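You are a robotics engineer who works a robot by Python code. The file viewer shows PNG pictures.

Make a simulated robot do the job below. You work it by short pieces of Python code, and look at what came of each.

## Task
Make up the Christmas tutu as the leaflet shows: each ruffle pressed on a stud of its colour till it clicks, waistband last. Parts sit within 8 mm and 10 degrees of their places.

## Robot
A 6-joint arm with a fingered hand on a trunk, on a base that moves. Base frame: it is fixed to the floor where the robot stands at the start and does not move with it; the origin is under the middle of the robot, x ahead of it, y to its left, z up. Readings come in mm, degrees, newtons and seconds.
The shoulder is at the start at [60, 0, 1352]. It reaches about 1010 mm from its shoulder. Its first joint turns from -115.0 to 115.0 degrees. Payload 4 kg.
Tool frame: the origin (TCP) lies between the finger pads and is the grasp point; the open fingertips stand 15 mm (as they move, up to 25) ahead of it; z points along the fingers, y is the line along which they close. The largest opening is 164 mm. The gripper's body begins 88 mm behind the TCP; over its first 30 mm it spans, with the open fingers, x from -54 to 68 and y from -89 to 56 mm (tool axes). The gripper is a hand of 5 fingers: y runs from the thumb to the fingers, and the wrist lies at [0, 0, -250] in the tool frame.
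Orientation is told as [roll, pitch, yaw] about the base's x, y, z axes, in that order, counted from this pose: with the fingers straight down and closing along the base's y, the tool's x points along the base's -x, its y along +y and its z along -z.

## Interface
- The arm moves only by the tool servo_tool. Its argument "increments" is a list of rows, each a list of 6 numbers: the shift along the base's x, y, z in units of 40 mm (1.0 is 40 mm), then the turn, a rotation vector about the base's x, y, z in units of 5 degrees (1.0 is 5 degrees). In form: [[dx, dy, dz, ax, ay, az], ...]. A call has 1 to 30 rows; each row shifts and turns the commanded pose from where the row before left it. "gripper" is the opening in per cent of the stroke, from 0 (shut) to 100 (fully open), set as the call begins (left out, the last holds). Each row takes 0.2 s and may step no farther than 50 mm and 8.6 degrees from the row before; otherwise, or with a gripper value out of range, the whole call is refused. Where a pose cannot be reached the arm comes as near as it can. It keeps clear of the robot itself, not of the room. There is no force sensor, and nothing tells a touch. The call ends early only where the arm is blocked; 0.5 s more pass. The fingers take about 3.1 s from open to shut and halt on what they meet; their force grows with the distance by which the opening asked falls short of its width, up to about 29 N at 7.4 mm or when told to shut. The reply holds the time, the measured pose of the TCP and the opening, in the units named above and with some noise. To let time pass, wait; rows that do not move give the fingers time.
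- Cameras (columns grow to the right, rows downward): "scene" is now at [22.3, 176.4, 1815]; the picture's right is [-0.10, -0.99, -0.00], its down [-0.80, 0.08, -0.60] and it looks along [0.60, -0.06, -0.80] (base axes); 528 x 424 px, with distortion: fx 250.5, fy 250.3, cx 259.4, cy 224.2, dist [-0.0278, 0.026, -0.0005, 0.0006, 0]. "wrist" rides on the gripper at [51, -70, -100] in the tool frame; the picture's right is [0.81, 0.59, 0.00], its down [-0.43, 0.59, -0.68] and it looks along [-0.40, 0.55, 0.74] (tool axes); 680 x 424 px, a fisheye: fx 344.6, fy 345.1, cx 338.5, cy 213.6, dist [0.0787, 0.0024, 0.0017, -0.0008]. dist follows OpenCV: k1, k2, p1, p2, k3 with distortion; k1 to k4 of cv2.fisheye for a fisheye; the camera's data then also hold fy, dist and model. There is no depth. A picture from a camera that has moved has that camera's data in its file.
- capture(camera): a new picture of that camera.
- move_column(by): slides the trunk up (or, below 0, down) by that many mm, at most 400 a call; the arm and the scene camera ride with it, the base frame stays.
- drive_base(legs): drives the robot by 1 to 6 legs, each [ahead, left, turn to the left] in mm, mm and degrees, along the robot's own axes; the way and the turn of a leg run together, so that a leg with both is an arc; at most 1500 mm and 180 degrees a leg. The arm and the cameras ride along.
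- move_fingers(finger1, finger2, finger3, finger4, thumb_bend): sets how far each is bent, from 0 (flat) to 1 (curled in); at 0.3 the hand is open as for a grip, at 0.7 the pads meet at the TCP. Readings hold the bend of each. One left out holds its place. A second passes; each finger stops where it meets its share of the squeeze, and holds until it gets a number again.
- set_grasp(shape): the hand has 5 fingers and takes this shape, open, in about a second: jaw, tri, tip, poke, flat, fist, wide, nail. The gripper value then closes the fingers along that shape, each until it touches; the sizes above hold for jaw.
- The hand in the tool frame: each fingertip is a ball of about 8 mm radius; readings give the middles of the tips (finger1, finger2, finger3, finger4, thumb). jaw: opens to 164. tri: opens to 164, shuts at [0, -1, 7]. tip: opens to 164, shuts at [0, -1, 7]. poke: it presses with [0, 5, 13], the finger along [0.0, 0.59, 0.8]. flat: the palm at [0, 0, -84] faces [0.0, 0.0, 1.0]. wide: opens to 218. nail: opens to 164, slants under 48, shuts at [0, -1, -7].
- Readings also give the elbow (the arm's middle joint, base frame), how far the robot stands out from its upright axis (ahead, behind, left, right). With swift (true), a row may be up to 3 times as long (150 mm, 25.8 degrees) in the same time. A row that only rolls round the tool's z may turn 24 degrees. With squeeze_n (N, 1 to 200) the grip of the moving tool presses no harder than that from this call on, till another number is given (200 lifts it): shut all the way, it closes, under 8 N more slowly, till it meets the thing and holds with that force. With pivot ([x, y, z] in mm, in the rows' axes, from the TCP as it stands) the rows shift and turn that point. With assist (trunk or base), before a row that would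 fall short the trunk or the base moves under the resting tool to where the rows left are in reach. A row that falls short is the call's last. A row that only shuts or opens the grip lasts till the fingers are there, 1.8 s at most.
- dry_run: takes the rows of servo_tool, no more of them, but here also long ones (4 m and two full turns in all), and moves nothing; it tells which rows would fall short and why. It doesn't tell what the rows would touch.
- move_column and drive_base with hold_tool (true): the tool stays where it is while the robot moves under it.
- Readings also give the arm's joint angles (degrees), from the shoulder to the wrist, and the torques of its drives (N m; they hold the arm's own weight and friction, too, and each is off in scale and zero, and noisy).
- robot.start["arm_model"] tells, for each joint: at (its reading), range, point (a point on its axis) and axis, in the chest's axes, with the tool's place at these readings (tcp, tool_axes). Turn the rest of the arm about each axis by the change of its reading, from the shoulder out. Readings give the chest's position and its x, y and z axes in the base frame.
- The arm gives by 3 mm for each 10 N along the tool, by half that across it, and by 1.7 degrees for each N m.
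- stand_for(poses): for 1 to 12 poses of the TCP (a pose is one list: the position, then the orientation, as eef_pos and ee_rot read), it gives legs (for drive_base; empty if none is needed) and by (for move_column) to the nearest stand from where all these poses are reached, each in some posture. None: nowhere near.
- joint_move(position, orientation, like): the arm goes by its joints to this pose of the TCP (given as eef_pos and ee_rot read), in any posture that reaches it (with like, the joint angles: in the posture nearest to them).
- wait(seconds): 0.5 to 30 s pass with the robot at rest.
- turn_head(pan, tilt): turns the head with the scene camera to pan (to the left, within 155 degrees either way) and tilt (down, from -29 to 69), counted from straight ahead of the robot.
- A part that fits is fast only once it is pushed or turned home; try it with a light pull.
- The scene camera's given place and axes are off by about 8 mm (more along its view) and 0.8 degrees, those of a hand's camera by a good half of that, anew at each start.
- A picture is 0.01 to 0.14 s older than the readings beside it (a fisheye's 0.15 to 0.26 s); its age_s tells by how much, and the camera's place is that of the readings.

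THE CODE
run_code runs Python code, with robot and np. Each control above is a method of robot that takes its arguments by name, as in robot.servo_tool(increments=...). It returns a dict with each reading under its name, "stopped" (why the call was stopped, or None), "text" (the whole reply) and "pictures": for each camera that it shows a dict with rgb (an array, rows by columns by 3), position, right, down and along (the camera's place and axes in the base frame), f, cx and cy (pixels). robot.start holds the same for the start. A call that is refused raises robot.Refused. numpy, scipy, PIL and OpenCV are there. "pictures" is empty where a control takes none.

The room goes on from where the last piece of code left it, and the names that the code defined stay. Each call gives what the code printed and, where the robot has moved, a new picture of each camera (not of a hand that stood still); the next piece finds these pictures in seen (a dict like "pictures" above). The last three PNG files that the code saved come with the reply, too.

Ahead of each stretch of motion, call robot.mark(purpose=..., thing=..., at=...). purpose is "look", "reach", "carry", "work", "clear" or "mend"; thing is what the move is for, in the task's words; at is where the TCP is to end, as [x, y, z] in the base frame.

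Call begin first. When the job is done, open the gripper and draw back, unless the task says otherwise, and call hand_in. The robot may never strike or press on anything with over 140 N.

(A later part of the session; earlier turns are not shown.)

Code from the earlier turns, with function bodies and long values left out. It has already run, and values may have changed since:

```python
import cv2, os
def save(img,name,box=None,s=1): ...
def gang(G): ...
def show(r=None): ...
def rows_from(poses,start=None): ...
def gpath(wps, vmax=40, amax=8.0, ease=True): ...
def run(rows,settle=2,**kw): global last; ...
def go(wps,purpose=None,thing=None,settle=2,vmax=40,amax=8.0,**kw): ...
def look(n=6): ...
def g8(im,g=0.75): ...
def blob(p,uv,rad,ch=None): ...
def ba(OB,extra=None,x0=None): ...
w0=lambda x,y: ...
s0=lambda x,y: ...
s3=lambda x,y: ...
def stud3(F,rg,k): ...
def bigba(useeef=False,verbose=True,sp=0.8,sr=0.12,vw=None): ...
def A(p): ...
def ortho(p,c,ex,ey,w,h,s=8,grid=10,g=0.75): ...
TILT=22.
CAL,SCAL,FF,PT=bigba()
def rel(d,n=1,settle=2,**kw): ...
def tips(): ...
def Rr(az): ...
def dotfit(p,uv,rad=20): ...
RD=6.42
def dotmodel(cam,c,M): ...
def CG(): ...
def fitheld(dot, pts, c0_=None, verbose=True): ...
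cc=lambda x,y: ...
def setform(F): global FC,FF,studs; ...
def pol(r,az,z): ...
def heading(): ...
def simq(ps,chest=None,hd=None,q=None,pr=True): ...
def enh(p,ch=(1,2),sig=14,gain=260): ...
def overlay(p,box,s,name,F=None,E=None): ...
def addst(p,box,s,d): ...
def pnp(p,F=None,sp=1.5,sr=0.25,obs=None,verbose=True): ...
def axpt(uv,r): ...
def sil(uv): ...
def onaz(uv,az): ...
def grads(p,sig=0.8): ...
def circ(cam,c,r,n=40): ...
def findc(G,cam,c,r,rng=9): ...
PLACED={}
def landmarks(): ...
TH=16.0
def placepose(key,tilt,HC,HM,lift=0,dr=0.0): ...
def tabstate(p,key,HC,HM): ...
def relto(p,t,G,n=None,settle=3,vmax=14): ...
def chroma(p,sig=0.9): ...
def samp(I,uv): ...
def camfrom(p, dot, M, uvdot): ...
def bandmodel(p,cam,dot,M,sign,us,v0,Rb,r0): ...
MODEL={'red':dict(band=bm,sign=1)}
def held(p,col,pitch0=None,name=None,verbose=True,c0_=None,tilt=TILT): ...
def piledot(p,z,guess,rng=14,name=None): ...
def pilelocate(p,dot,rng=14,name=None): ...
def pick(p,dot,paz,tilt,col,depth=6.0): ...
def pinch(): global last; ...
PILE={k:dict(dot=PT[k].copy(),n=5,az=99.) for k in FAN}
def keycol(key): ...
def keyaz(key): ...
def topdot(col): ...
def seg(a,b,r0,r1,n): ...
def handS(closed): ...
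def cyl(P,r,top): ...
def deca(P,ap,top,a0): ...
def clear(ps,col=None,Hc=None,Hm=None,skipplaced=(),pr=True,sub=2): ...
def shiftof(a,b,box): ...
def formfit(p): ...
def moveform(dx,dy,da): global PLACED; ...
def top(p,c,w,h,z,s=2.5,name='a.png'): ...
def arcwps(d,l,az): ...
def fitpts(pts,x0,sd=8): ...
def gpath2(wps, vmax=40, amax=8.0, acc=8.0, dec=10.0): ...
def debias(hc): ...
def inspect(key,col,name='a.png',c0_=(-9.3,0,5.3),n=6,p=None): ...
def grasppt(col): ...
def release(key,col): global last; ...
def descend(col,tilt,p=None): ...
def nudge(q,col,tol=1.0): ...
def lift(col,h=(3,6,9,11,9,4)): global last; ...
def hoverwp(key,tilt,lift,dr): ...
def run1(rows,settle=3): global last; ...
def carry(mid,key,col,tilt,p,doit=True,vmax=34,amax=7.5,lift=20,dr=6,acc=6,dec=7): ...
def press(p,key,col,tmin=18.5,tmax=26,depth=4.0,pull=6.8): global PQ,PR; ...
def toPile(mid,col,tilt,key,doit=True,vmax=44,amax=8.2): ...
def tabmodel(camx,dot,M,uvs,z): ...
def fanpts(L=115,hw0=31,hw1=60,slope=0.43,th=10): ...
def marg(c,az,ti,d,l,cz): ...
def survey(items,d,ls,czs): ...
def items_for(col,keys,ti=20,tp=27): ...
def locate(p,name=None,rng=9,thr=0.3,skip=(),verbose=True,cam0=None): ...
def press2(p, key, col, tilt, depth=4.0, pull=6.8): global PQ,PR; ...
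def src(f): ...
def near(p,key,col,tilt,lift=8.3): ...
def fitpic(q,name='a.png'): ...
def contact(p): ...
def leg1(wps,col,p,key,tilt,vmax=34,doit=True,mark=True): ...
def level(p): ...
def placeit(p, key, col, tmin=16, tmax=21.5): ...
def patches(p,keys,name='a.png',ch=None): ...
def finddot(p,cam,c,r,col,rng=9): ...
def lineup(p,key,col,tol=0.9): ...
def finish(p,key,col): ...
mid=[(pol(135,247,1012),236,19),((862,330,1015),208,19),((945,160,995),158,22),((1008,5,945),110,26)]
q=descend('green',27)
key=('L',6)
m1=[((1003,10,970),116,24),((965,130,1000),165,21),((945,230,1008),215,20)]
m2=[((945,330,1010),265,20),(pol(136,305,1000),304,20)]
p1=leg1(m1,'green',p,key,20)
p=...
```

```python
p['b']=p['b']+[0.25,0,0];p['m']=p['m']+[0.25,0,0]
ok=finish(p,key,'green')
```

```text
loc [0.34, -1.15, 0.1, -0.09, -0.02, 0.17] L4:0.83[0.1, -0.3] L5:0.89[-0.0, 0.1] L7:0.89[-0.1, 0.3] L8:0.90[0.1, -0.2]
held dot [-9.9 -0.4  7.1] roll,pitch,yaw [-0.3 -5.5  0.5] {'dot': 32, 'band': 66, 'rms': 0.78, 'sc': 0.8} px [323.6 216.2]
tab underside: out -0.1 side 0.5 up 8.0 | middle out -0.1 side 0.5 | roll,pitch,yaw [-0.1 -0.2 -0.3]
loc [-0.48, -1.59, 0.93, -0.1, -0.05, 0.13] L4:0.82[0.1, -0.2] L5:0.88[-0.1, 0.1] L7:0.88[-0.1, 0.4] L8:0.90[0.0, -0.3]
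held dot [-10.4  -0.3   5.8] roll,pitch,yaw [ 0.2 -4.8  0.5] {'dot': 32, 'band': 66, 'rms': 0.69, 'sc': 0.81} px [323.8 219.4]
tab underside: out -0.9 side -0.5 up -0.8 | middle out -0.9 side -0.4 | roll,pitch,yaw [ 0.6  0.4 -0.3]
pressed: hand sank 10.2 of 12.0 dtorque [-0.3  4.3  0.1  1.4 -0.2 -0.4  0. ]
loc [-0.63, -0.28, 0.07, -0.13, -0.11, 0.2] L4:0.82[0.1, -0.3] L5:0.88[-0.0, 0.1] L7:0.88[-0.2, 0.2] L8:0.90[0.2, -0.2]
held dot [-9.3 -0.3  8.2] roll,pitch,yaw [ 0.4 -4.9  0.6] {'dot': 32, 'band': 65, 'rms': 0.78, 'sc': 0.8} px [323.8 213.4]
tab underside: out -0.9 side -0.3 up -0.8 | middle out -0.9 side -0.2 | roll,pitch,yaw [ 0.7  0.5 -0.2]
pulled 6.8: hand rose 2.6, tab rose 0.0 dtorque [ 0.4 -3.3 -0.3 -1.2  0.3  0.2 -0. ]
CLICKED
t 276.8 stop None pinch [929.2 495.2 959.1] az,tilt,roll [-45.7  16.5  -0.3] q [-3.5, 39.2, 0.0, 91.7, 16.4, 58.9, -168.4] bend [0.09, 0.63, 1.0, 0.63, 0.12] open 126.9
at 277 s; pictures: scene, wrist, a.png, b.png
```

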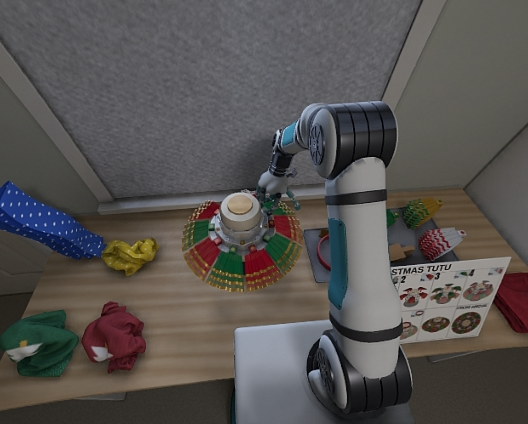

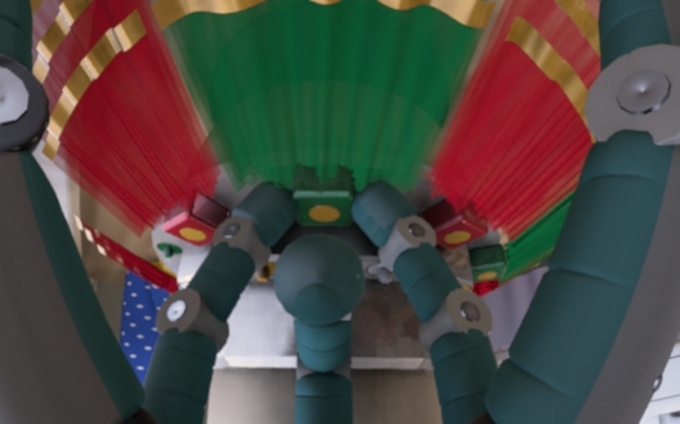

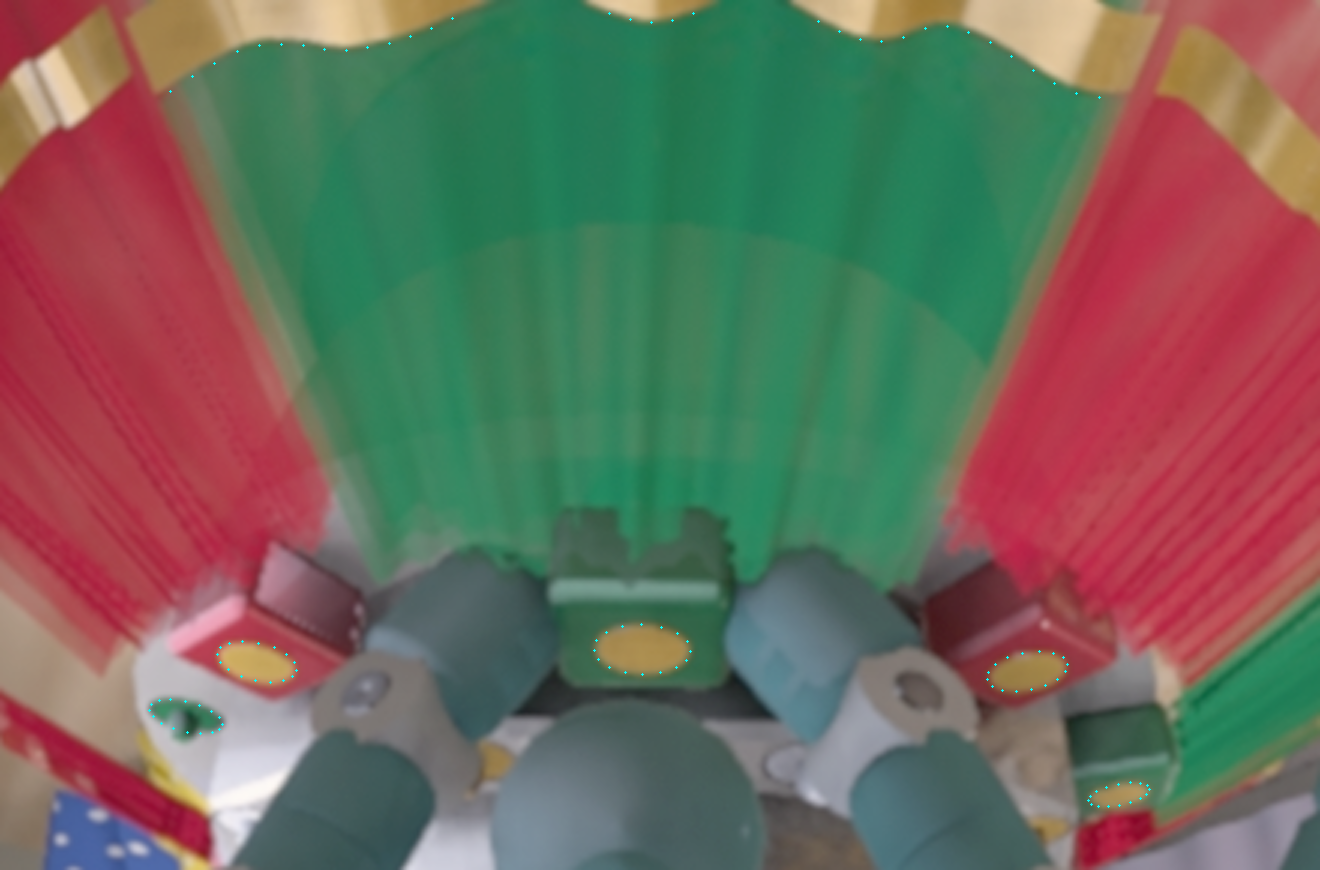

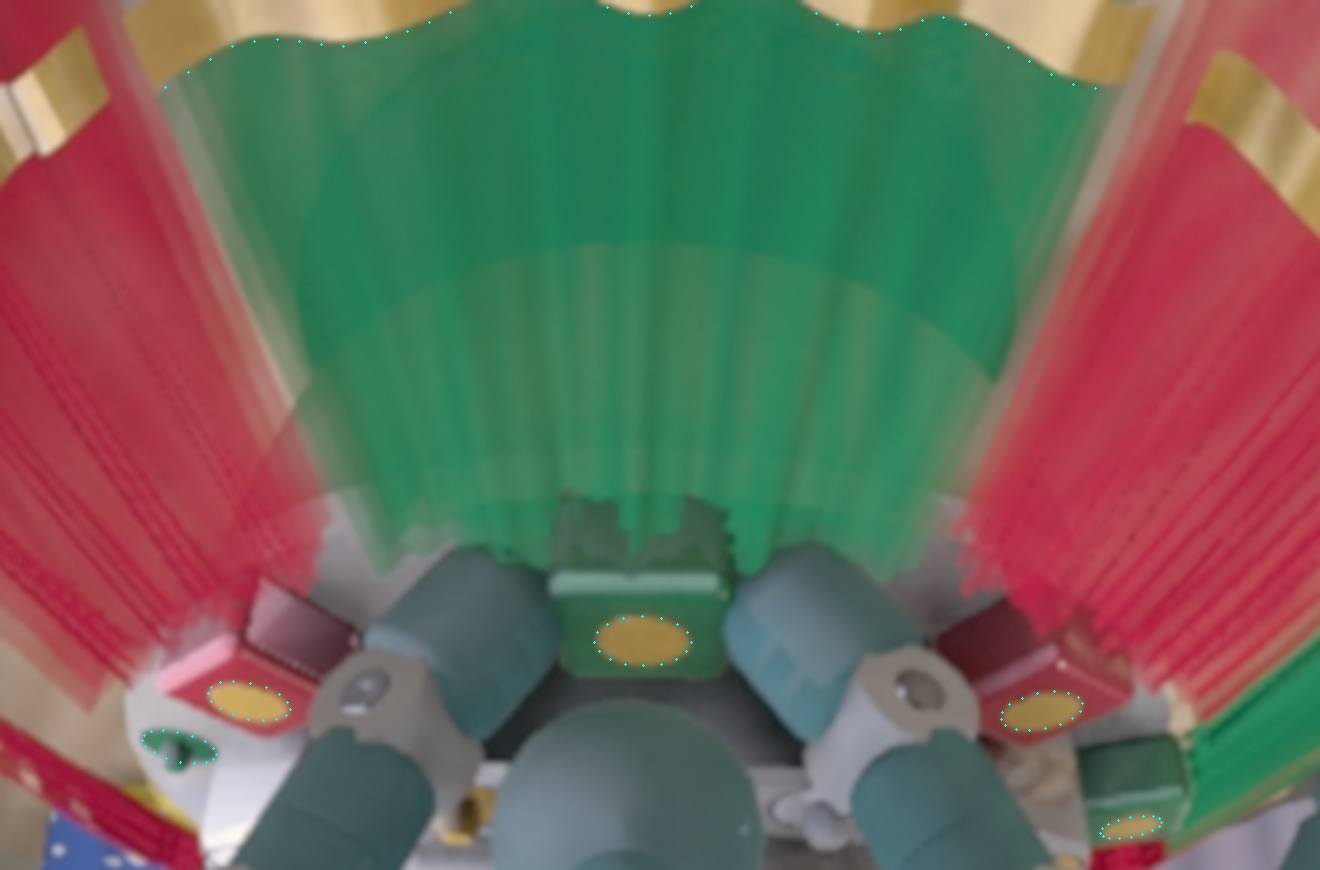

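```python
PLACED[key]=stud3(FF,*key)+[0,0,TH-0.5]
it=[('gpile',[(grasppt('green'),99,27),(grasppt('green')+[0,0,50],99,27)]),('25',[hoverwp(('L',8),19,0,0),hoverwp(('L',8),19,18,5),hoverwp(('L',8),15,45,10)])]
WK=[('U',k) for k in (1,3,5,7,9)]
itw=items_for('white',WK,21)
survey(it+itw,392,[200,230,256,290],[1330,1360,1390,1420])
```

```text
d392 l200 z1330: gpile 48 | 25 -3 | white pile 57 | 151 34 | 223 -6(q6 5) | 295 10 | 7 -1 | 79 6 | 
d392 l230 z1330: gpile 47 | 25 1 | white pile 56 | 151 30 | 223 -7(q6 6) | 295 8 | 7 1 | 79 9 | 
d392 l256 z1330: gpile 47 | 25 3 | white pile 55 | 151 27 | 223 -8(q6 8) | 295 6 | 7 2 | 79 11 | 
d392 l290 z1330: gpile 46 | 25 6 | white pile 52 | 151 23 | 223 -7(q6 10) | 295 3 | 7 3 | 79 14 | 
d392 l200 z1360: gpile 49 | 25 -3 | white pile 58 | 151 35 | 223 -8(q6 6) | 295 8 | 7 1 | 79 7 | 
d392 l230 z1360: gpile 48 | 25 2 | white pile 57 | 151 31 | 223 -7(q6 8) | 295 6 | 7 2 | 79 11 | 
d392 l256 z1360: gpile 47 | 25 4 | white pile 56 | 151 28 | 223 -7(q6 9) | 295 4 | 7 4 | 79 13 | 
d392 l290 z1360: gpile 46 | 25 7 | white pile 49 | 151 23 | 223 -6(q6 11) | 295 1 | 7 5 | 79 16 | 
d392 l200 z1390: gpile 49 | 25 -4 | white pile 59 | 151 36 | 223 3(q6 10) | 295 6 | 7 2 | 79 9 | 
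d392 l230 z1390: gpile 49 | 25 2 | white pile 58 | 151 32 | 223 7(q6 11) | 295 4 | 7 4 | 79 13 | 
d392 l256 z1390: gpile 48 | 25 5 | white pile 54 | 151 29 | 223 9(q6 12) | 295 2 | 7 5 | 79 15 | 
d392 l290 z1390: gpile 42 | 25 8 | white pile 43 | 151 25 | 223 7(q6 13) | 295 -0 | 7 7 | 79 18 | 
d392 l200 z1420: gpile 49 | 25 -99 | white pile 60 | 151 38 | 223 -0(q6 13) | 295 4 | 7 3 | 79 11 | 
d392 l230 z1420: gpile 48 | 25 1 | white pile 56 | 151 34 | 223 4(q6 14) | 295 2 | 7 5 | 79 14 | 
d392 l256 z1420: gpile 44 | 25 5 | white pile 48 | 151 30 | 223 7(q6 15) | 295 0 | 7 7 | 79 17 | 
d392 l290 z1420: gpile 34 | 25 8 | white pile 35 | 151 26 | 223 10(q6 16) | 295 -2 | 7 8 | 79 20 |
at 277 s; pictures: none, as the robot has not moved
```

```python
mid=[(pol(140,303,1010),297,18),((948,310,1010),250,19),((965,150,985),180,22),((1008,5,935),116,26)]
toPile(mid,'green',27,key,doit=False,vmax=46,amax=8.4)
release(key,'green')
ps=toPile(mid,'green',27,key,vmax=46,amax=8.4)
last=robot.move_column(by=185,hold_tool=True);print(last['stopped'],last['chest position']);show()
p=look(6);s,sh=pilelocate(p,topdot('green'));save(cv2.resize(g8(p['rgb'],0.65),None,fx=2,fy=2,interpolation=cv2.INTER_CUBIC),'a.png')
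```

```text
rows 30 min [  -3.5   23.6   75.2  -38.    18.6 -167.9] max [ 30.9  57.3 113.1  28.1  62.8  50.4] end [ 30.9  57.3  75.2 -37.9  39.   50.4] margin 4.1 maxstep [ 3.1  5.2  6.2 10.5  4.  17.7]
clear: hand/placed 11@0.5 hand/piles 20@30.0 hand/form 2@0.5 of 30
rows 30 min [  -3.5   23.7   75.1  -37.9   18.6 -167.8] max [ 30.9  57.4 113.   28.   63.   50.4] end [ 30.9  57.4  75.1 -37.9  39.   50.4] margin 4.2 maxstep [ 3.1  5.2  6.2 10.5  4.  17.6]
clear: hand/placed 12@0.5 hand/piles 20@30.0 hand/form 2@0.5 of 30
t 285.6 stop None pinch [1021.2  -49.3  878.2] az,tilt,roll [99.1 27.2 -0.3] q [30.8, 57.0, 0.0, 75.6, -38.1, 39.1, 50.7] bend [0.09, 0.6, 1.0, 0.6, 0.12] open 126.9
None [354.0, 309.8, 1373.9]
t 288.9 stop None pinch [1022.5  -50.1  877.9] az,tilt,roll [99.  27.  -0.4] q [30.8, 80.8, 0.0, 59.8, -45.4, 33.1, 59.7] bend [0.09, 0.6, 1.0, 0.6, 0.12] open 126.9
pile dot score 0.85 px [329.9 155.6] shift [-2.1 -2.2  3.3]
at 289 s; pictures: scene, wrist, a.png
```

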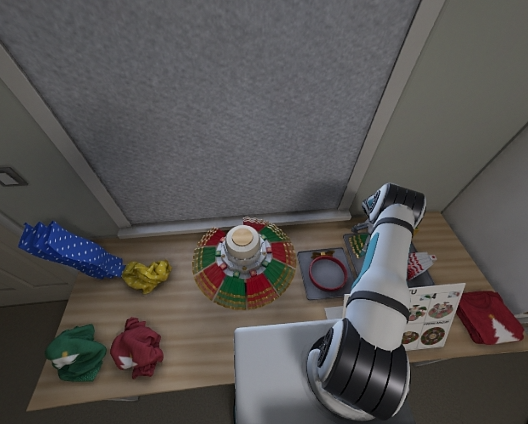

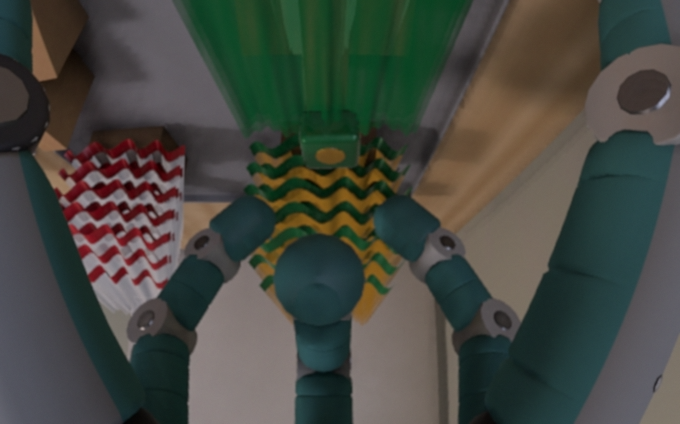

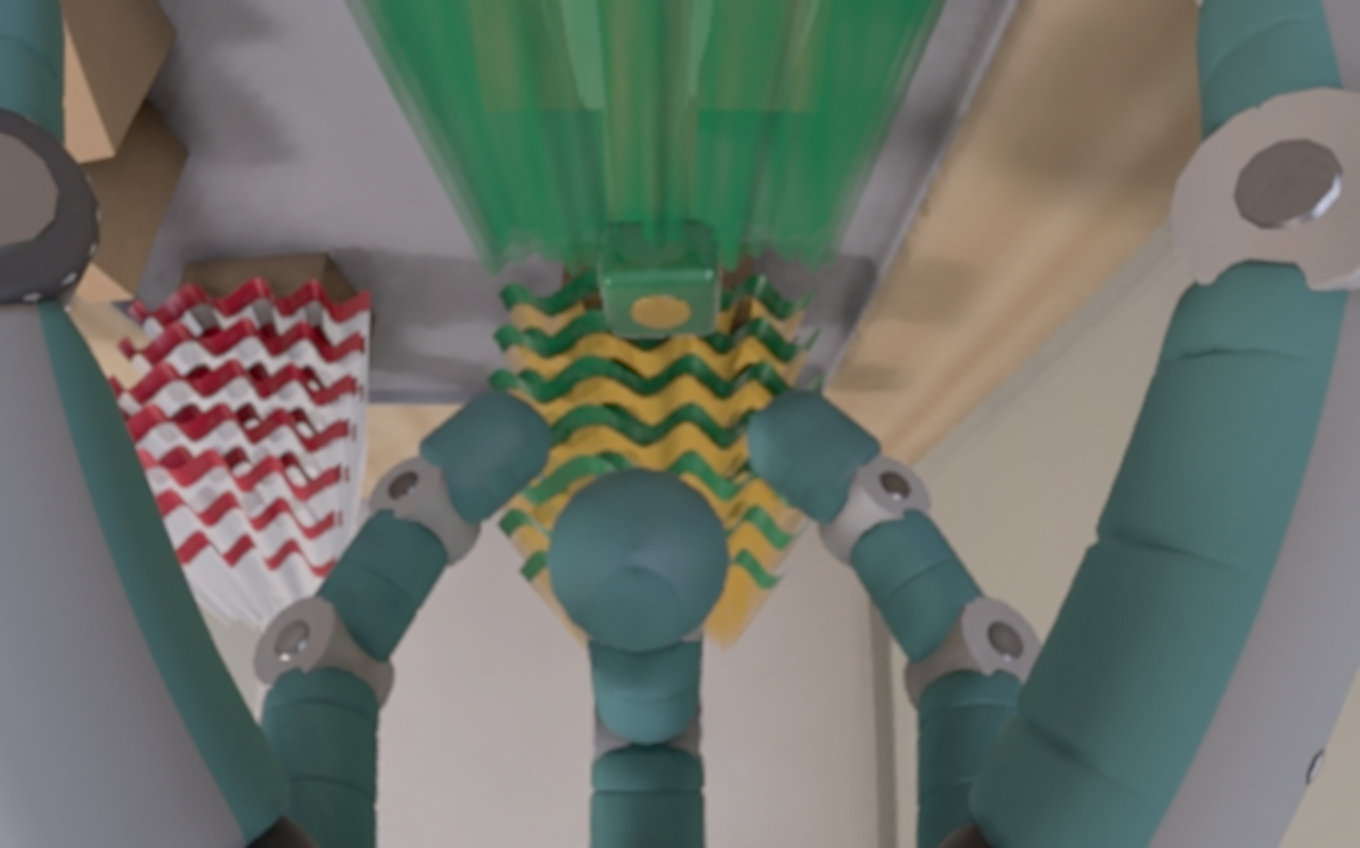

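```python
q=descend('green',27,p);fitpic(q);show()
```

```text
pile dot score 0.85 px [329.9 155.6] shift [-2.1 -2.2  3.3]
held dot [-12.    0.2   3. ] roll,pitch,yaw [ 0.6  2.8 -1.5] {'dot': 32, 'band': 66, 'rms': 0.85, 'sc': 0.76} px [324.9 227.3]
pinch point on the tab: out 2.7 side 0.4 down 6.0
t 290.1 stop None pinch [1023.8  -45.6  849. ] az,tilt,roll [99.1 27.  -0. ] q [30.5, 85.0, 0.0, 56.0, -46.0, 32.5, 60.9] bend [0.09, 0.6, 1.0, 0.6, 0.12] open 126.9
at 290 s; pictures: scene, wrist, a.png
```

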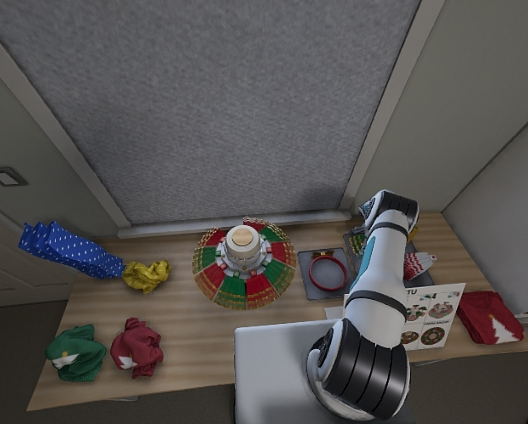

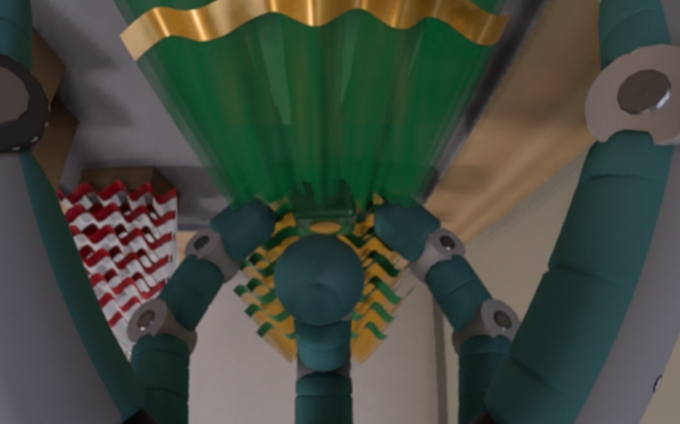

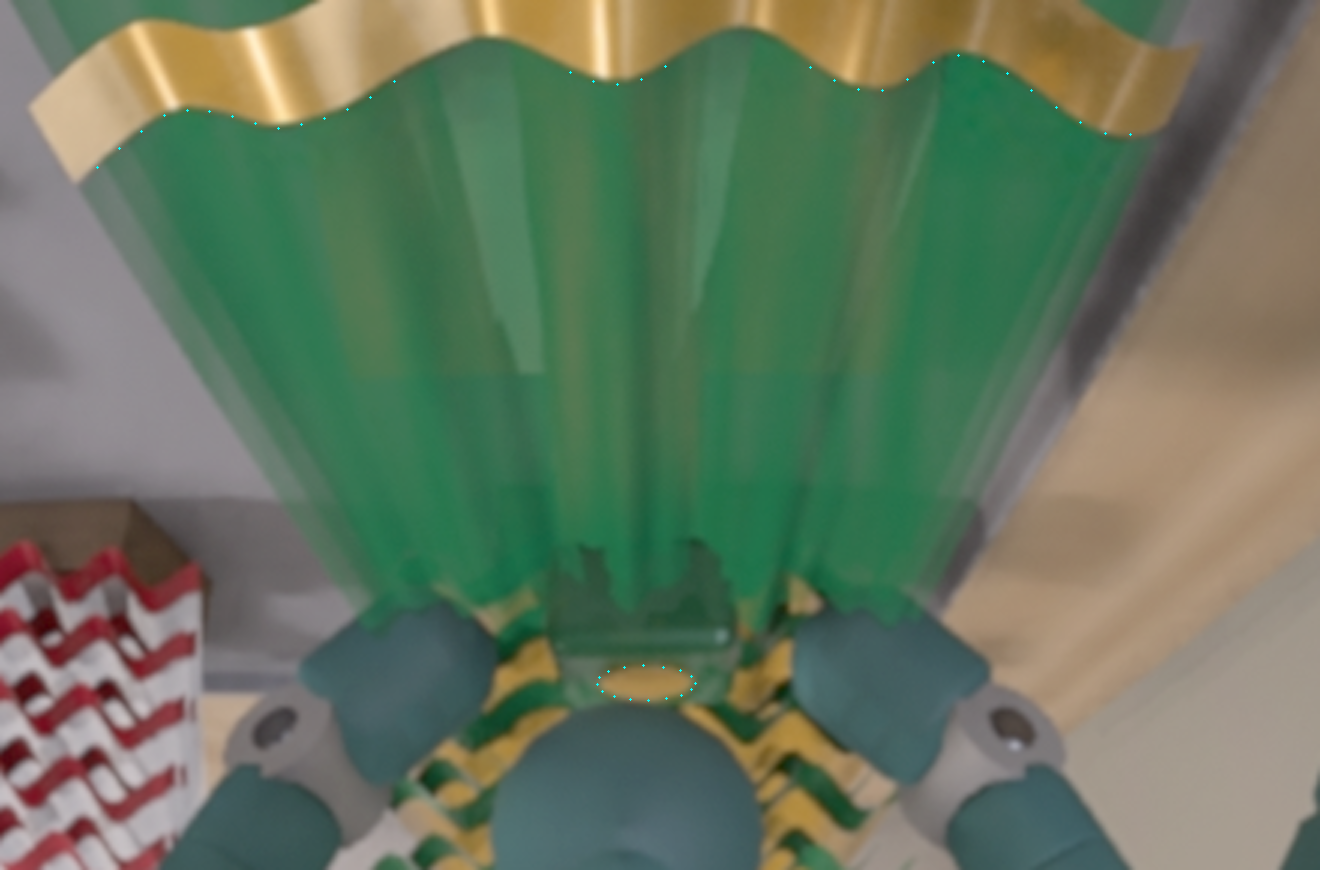

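```python
nudge(q,'green')
p=lift('green');contact(p);fitpic(p);show()
key=('L',8)
for z,ti,r,a1,a2 in [(1030,9,116,0,14),(1040,8,116,5,18),(1020,10,114,-5,10)]:
    mid=[((1015,40,965),88,22),((1000,230,1020),45,15),(pol(150,322,z),a1,ti+1),(pol(r+4,350,z),a1,ti),(pol(r,12,z-8),a2,ti+2),(pol(113,24,997),24,16)]
    carry(mid,key,'green',18.5,p,doit=False,lift=17,dr=4,vmax=35)
```

```text
pinch [[-4.6, 17.0, 11.3], [-5.1, -18.8, 10.7]] [0.09, 0.63, 1.0, 0.62, 0.12]
held dot [-10.2  -0.3   5.8] roll,pitch,yaw [ 0.7 -0.4 -1.7] {'dot': 32, 'band': 66, 'rms': 0.37, 'sc': 0.74} px [323.7 219.1]
fingertip middles on the tab: out 3.0 side 0.5 down 7.1; level at tilt 21.6
t 293.7 stop None pinch [1023.6  -45.6  890.4] az,tilt,roll [98.9 27.2  0.1] q [30.5, 78.4, 0.0, 62.3, -45.8, 32.7, 60.5] bend [0.09, 0.63, 1.0, 0.63, 0.12] open 126.9
rows 29 min [-20.2  56.9  45.1 -45.2  33.3  60.4] max [ 30.2  78.7  77.7   3.8  74.8 162. ] end [-20.2  78.7  45.1   1.   74.8 146.5] margin 6.2 maxstep [3.  4.  5.4 3.7 3.9 7.9]
clear: hand/placed 20@29.0 hand/form 11@29.0 hand/blind 6@24.0 ruffle/placed 15@29.0 ruffle/form 6@29.0 ruffle/blind 11@23.0 of 29
rows 28 min [-20.2  55.2  45.1 -45.2  33.3  60.4] max [ 30.2  78.7  79.1   2.7  74.8 158.3] end [-20.2  78.7  45.1   1.   74.8 146.5] margin 6.2 maxstep [3.  5.9 7.5 3.7 5.3 7.8]
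clear: hand/placed 20@28.0 hand/form 11@28.0 hand/blind 9@23.5 ruffle/placed 15@28.0 ruffle/form 6@28.0 ruffle/blind 10@23.0 of 28
rows 30 min [-20.2  58.6  45.1 -45.2  33.3  60.4] max [ 30.2  78.7  76.1   5.1  74.8 166. ] end [-20.2  78.7  45.1   1.   74.8 146.5] margin 6.0 maxstep [3.  3.6 4.5 3.7 3.5 7.9]
clear: hand/placed 20@30.0 hand/form 11@30.0 hand/blind 6@25.0 ruffle/placed 15@30.0 ruffle/form 6@30.0 ruffle/blind 13@23.0 of 30
at 294 s; pictures: scene, wrist, a.png
```

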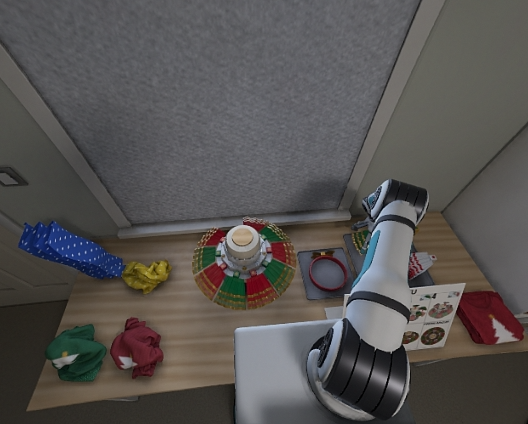

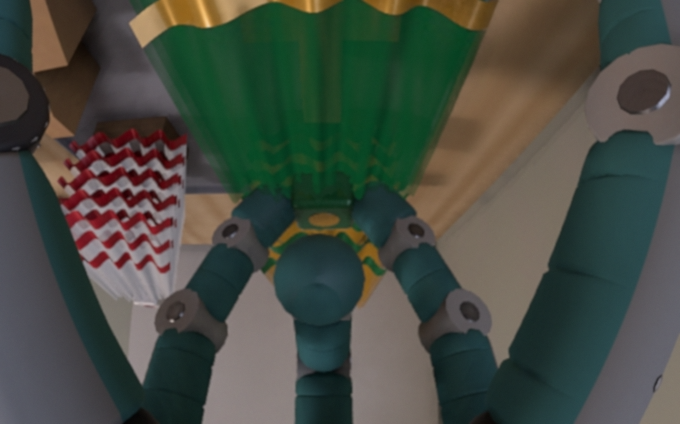

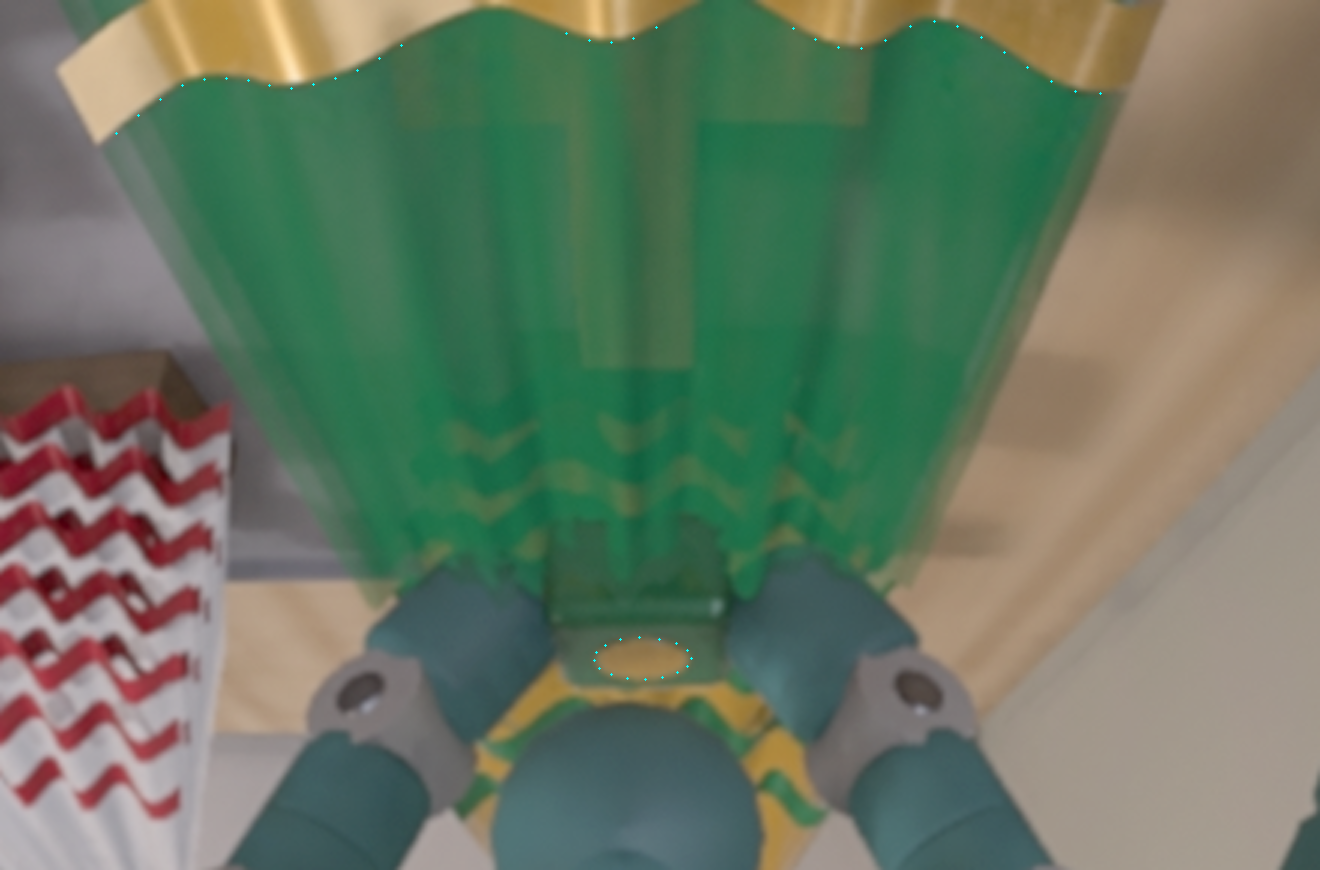

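```python
for z,ti,r,a1,a2 in [(1040,8,108,5,17),(1050,8,104,8,19),(1035,9,110,2,15)]:
    mid=[((1015,40,965),88,22),((995,230,1025),45,15),(pol(150,320,z),a1,ti+1),(pol(r+5,350,z),a1,ti),(pol(r,12,z-8),a2,ti+2),(pol(111,24,1000),24,15)]
    ps=gpath2(mid+[hoverwp(key,18.5,17,4)],vmax=35,amax=7.5,acc=6,dec=6);Q=simq(ps);cl=clear(ps,'green',p['hc'],p['hm'])
    for k in ('hand/form','ruffle/form','ruffle/placed','hand/blind','ruffle/blind'): print('  ',k,cl[k][-26::2].round(0))
```

```text
rows 28 min [-20.2  54.8  45.1 -45.2  33.4  60.4] max [ 30.2  78.7  79.7   2.6  74.8 157.8] end [-20.2  78.7  45.1   1.   74.8 146.5] margin 6.2 maxstep [3.1 5.4 7.1 3.7 4.5 8. ]
clear: hand/placed 20@28.0 hand/form 11@28.0 hand/blind 12@28.0 ruffle/placed 15@28.0 ruffle/form 6@28.0 ruffle/blind 18@24.0 of 28
   hand/form [140. 116.  90.  68.  50.  38.  34.  30.  25.  22.  18.  12.  11.]
   ruffle/form [135. 120.  95.  73.  55.  38.  27.  25.  22.  21.  11.   7.   6.]
   ruffle/placed [91. 93. 88. 77. 69. 68. 66. 63. 58. 47. 32. 21. 16.]
   hand/blind [31. 28. 27. 26. 24. 21. 19. 17. 16. 14. 13. 12. 12.]
   ruffle/blind [33. 33. 31. 29. 25. 22. 19. 18. 18. 18. 20. 22. 23.]
rows 28 min [-20.2  53.9  45.1 -45.2  33.4  60.4] max [ 30.2  78.7  79.7   2.2  74.8 155.5] end [-20.2  78.7  45.1   1.   74.8 146.5] margin 6.2 maxstep [3.1 5.7 7.4 3.7 4.3 7.6]
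clear: hand/placed 20@28.0 hand/form 11@28.0 hand/blind 12@28.0 ruffle/placed 15@28.0 ruffle/form 6@28.0 ruffle/blind 19@24.5 of 28
   hand/form [140. 116.  92.  69.  49.  35.  29.  30.  24.  22.  18.  12.  11.]
   ruffle/form [137. 120.  96.  75.  56.  39.  28.  25.  19.  20.  11.   7.   6.]
   ruffle/placed [96. 99. 96. 85. 78. 77. 76. 73. 63. 48. 33. 22. 16.]
   hand/blind [30. 28. 26. 25. 24. 23. 23. 22. 19. 15. 13. 12. 12.]
   ruffle/blind [31. 31. 30. 28. 26. 24. 23. 22. 20. 19. 20. 21. 23.]
rows 29 min [-20.2  55.9  45.1 -45.2  33.3  60.4] max [ 30.2  78.7  78.8   3.5  74.8 161. ] end [-20.2  78.7  45.1   1.   74.8 146.5] margin 6.2 maxstep [3.  4.4 5.6 3.7 3.5 7.8]
clear: hand/placed 20@29.0 hand/form 11@29.0 hand/blind 12@29.0 ruffle/placed 15@29.0 ruffle/form 6@29.0 ruffle/blind 17@23.0 of 29
   hand/form [129. 103.  79.  61.  46.  33.  31.  28.  24.  22.  18.  12.  11.]
   ruffle/form [127. 108.  88.  65.  48.  31.  28.  26.  22.  21.  10.   7.   6.]
   ruffle/placed [89. 88. 79. 67. 65. 62. 61. 58. 55. 45. 32. 21. 16.]
   hand/blind [29. 27. 26. 24. 21. 18. 14. 13. 13. 13. 13. 12. 12.]
   ruffle/blind [35. 34. 31. 28. 24. 19. 17. 17. 17. 18. 20. 22. 23.]
at 294 s; pictures: none, as the robot has not moved
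```

```python
z,ti,r,a1,a2=1050,8,104,8,19
p1=leg1([((1015,40,965),88,22),((995,230,1025),45,15),((980,390,1047),16,10)],'green',p,key,18.5)
assert p1['hq']['band']>50 and abs(p1['hx'][4]-p['hx'][4])<5
m2=[(pol(135,328,z),a1,ti+0.5),(pol(r+4,352,z),a1+1,ti),(pol(r,12,z-8),a2,ti+2),(pol(111,24,1000),24,15)]
tl=float(np.clip(level(p1)-0.7,16,19.5))
p=carry(m2,key,'green',tl,p1,lift=17,dr=4,vmax=26,dec=6)
if p is not None: p=placeit(p,key,'green',tmax=19.5);show()
```

```text
rows 19 min [  0.2  53.7  62.  -45.2  33.3  60.4] max [ 30.2  78.6  80.6  -1.7  57.  137. ] end [  0.2  53.7  80.6  -1.7  55.7 137. ] margin 24.0 maxstep [2.3 3.  2.5 3.6 3.4 7. ]
clear: hand/blind 29@19.0 ruffle/blind 31@19.0 of 19
held dot [-10.2  -0.3   5.8] roll,pitch,yaw [ 1.  -3.3 -1.6] {'dot': 32, 'band': 66, 'rms': 0.4, 'sc': 0.77} px [323.8 219.1]
fingertip middles on the tab: out 3.3 side 0.5 down 6.9; level at tilt 18.7
rows 15 min [-20.1  53.4  46.3  -1.5  55.4 137.4] max [  0.1  78.   80.9   2.1  73.8 155.3] end [-20.1  78.   46.3   1.   73.8 146.4] margin 7.2 maxstep [2.4 5.6 7.2 0.8 4.2 4.5]
clear: hand/placed 20@15.0 hand/form 11@15.0 hand/blind 12@15.0 ruffle/placed 14@15.0 ruffle/form 6@15.0 ruffle/blind 21@11.0 of 15
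t 302.3 stop None pinch [957.1 618.5 972.5] az,tilt,roll [25.  18.  -0.2] q [-20.0, 76.8, 0.0, 48.2, 1.2, 72.6, 146.6] bend [0.09, 0.63, 1.0, 0.63, 0.12] open 126.9
loc [-0.05, -0.54, 1.86, -0.06, -0.11, 0.25] L0:0.85[-0.0, -0.1] L6:0.84[0.4, -0.3] L7:0.88[-0.1, 0.3] L8:0.69[-0.2, -0.4] L9:0.88[0.1, 0.3]
held dot [-10.1  -0.3   5.7] roll,pitch,yaw [ 0.7 -3.8 -1.6] {'dot': 32, 'band': 65, 'rms': 0.57, 'sc': 0.79} px [323.7 219.1]
tab underside: out 3.5 side 0.4 up 14.9 | middle out 3.4 side 0.5 | roll,pitch,yaw [ 0.6  0.2 -1.2]
fingertip middles on the tab: out 3.3 side 0.5 down 7.0; level at tilt 18.2
loc [0.42, -1.76, 0.71, -0.05, -0.01, 0.26] L0:0.84[-0.0, -0.1] L6:0.85[0.1, -0.2] L7:0.87[-0.0, 0.0] L9:0.87[-0.0, 0.3]
held dot [-10.1  -0.3   5.7] roll,pitch,yaw [ 0.7 -3.9 -1.6] {'dot': 32, 'band': 66, 'rms': 0.56, 'sc': 0.79} px [323.8 219.1]
tab underside: out -0.1 side -0.5 up 8.7 | middle out -0.0 side -0.5 | roll,pitch,yaw [ 0.1 -0.3 -0.4]
t 303.4 stop None pinch [953.4 618.9 964.9] az,tilt,roll [24.2 18.2  0.5] q [-20.2, 77.3, 0.0, 48.3, 1.0, 72.4, 147.8] bend [0.09, 0.63, 1.0, 0.63, 0.12] open 126.9
at 303 s; pictures: scene, wrist, a.png
```

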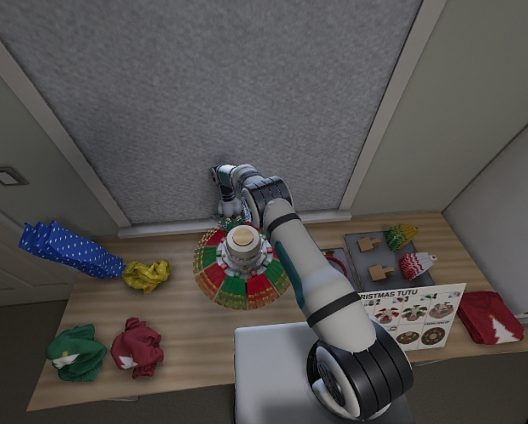

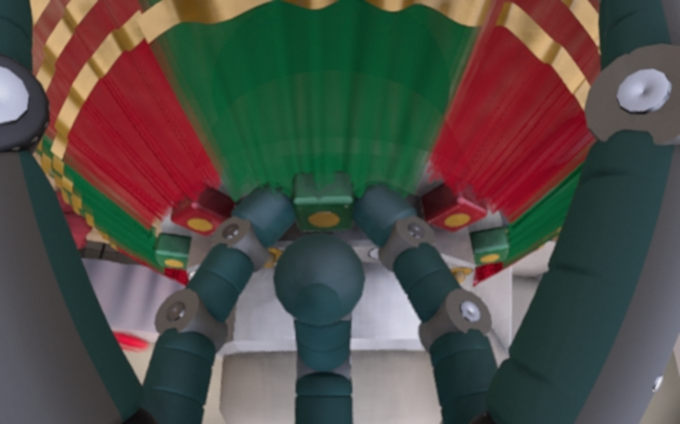

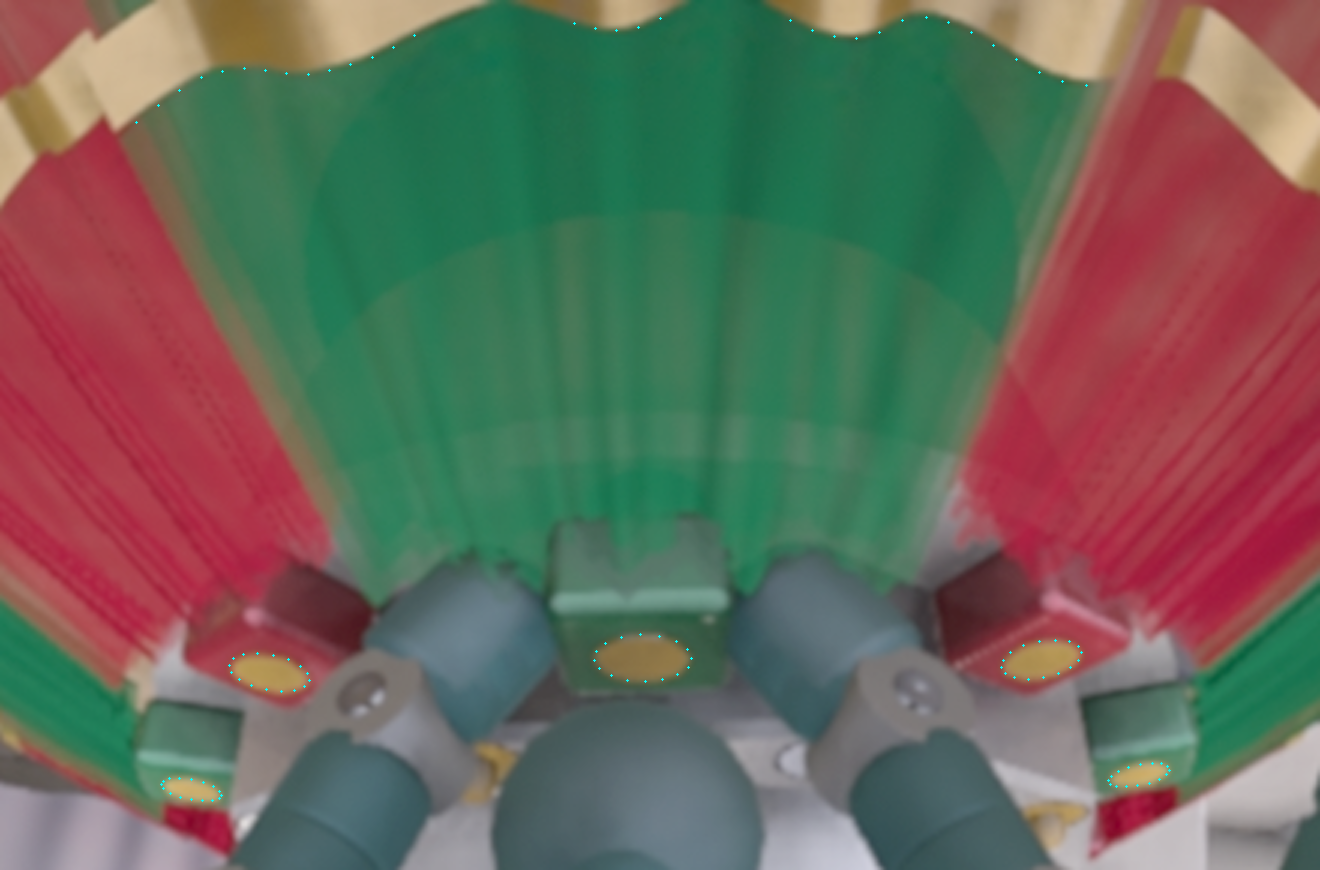

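```python
ok=finish(p,key,'green')
```

```text
loc [0.99, -0.62, -0.38, -0.02, -0.09, 0.19] L0:0.83[0.1, -0.0] L6:0.83[0.4, -0.1] L7:0.86[-0.3, 0.1] L9:0.83[-0.0, 0.1]
held dot [-11.4  -0.4   5.1] roll,pitch,yaw [ 0.8 -3.8 -1.4] {'dot': 32, 'band': 66, 'rms': 0.48, 'sc': 0.79} px [323.5 222.6]
tab underside: out -1.3 side -0.1 up -1.0 | middle out -1.3 side -0.0 | roll,pitch,yaw [ 0.2 -0.2 -0.2]
pressed: hand sank 10.7 of 12.7 dtorque [ 1.4  3.5  0.7  1.1 -0.3 -0.7 -0. ]
loc [0.94, -0.98, -0.31, -0.07, -0.07, 0.14] L0:0.82[0.2, -0.1] L6:0.83[0.1, -0.2] L7:0.87[-0.1, 0.1] L9:0.83[-0.2, 0.2]
held dot [-10.   -0.3   7.2] roll,pitch,yaw [ 0.8 -3.7 -1.5] {'dot': 32, 'band': 66, 'rms': 0.55, 'sc': 0.78} px [324.  216.3]
tab underside: out -1.3 side -0.1 up -1.0 | middle out -1.3 side -0.0 | roll,pitch,yaw [ 0.2  0.1 -0.3]
pulled 6.8: hand rose 2.4, tab rose -0.1 dtorque [-0.2 -3.9 -0.4 -1.6  0.   0.2  0. ]
CLICKED
t 306.2 stop None pinch [951.7 617.2 957.9] az,tilt,roll [24.3 18.2  0.4] q [-20.2, 78.0, 0.0, 48.1, 1.0, 71.8, 147.8] bend [0.09, 0.63, 1.0, 0.63, 0.12] open 126.9
at 306 s; pictures: scene, wrist, b.png
```

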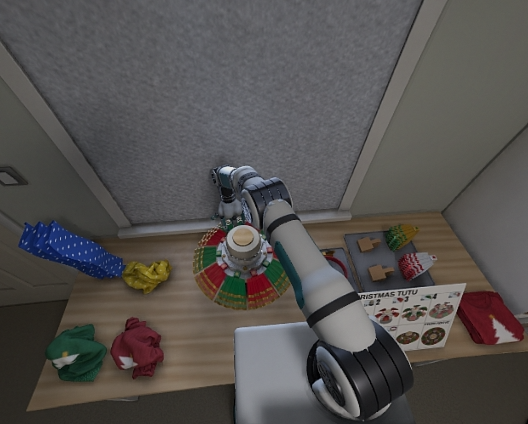

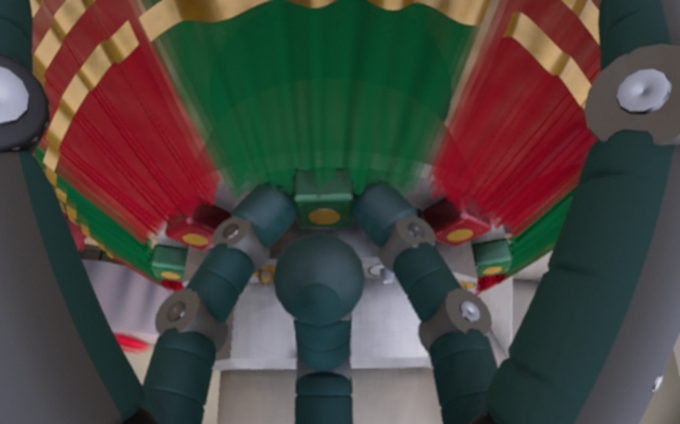

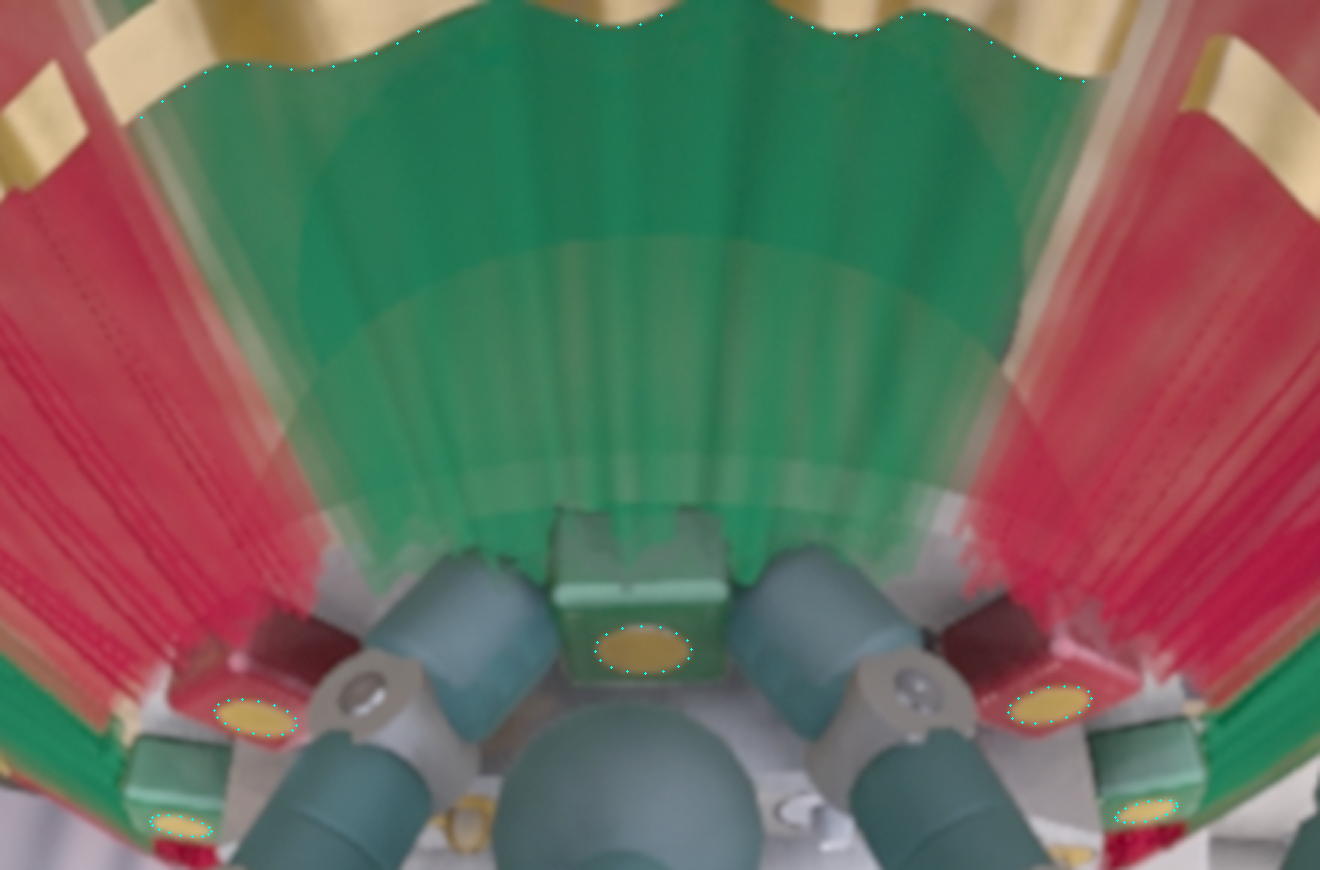

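```python
PLACED[key]=stud3(FF,*key)+[0,0,TH-0.5]
PILE['white']['dot']=PILE['white']['dot']+[-1.0,0.6,0.2]
mid=[(pol(108,16,1028),20,12),(pol(110,350,1045),12,9),((978,390,1040),24,11),((948,100,1010),62,18),((905,-150,970),92,25)]
toPile(mid,'white',27,key,doit=False,vmax=44)
release(key,'green')
ps=toPile(mid,'white',27,key,vmax=44)
p=look(8);s,sh=pilelocate(p,topdot('white'));save(cv2.resize(g8(p['rgb'],0.8),None,fx=2,fy=2,interpolation=cv2.INTER_CUBIC),'a.png');PW0=p
B=MODEL['red']['band'];print(np.hypot(B[:,0]+103.6,B[:,1])[[0,30,-1]],B[::6].round(1).tolist(),RD,TILT)
```

```text
rows 25 min [-20.   54.2  48.2 -45.7  23.6  42.3] max [ 50.5  77.6  86.1   1.8  73.5 152. ] end [ 50.5  70.1  71.2 -45.3  23.6  42.3] margin 7.5 maxstep [3.7 7.9 9.8 3.7 6.7 6.7]
clear: hand/placed 9@0.5 hand/piles 21@25.0 hand/form 2@0.5 hand/blind 16@3.0 of 25
rows 25 min [-20.   54.2  47.  -45.7  23.6  42.3] max [ 50.5  78.   86.    1.9  74.2 152.1] end [ 50.5  70.2  71.1 -45.3  23.6  42.3] margin 6.8 maxstep [ 3.7  8.4 10.8  3.7  7.1  6.7]
clear: hand/placed 9@0.5 hand/piles 21@25.0 hand/form 5@0.5 hand/blind 14@2.0 of 25
t 313.9 stop None pinch [ 893.3 -225.3  941.8] az,tilt,roll [98.6 27.2  0.1] q [50.3, 69.4, 0.0, 72.3, -46.6, 23.3, 44.2] bend [0.09, 0.6, 1.0, 0.6, 0.12] open 126.9
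pile dot score 0.89 px [330.8 157.8] shift [-0.7 -0.8  1.2]
[177.1 177.1 177.1] [[66.2, -50.3, 28.7], [68.1, -43.3, 32.6], [70.1, -34.2, 28.3], [71.5, -26.2, 24.0], [72.3, -20.2, 25.8], [73.5, -1.1, 24.3], [73.4, 4.8, 26.1], [72.3, 20.6, 24.5], [71.2, 28.0, 30.2], [69.9, 35.2, 31.0], [68.6, 41.4, 26.2]] 6.42 22.0
at 314 s; pictures: scene, wrist, a.png
```

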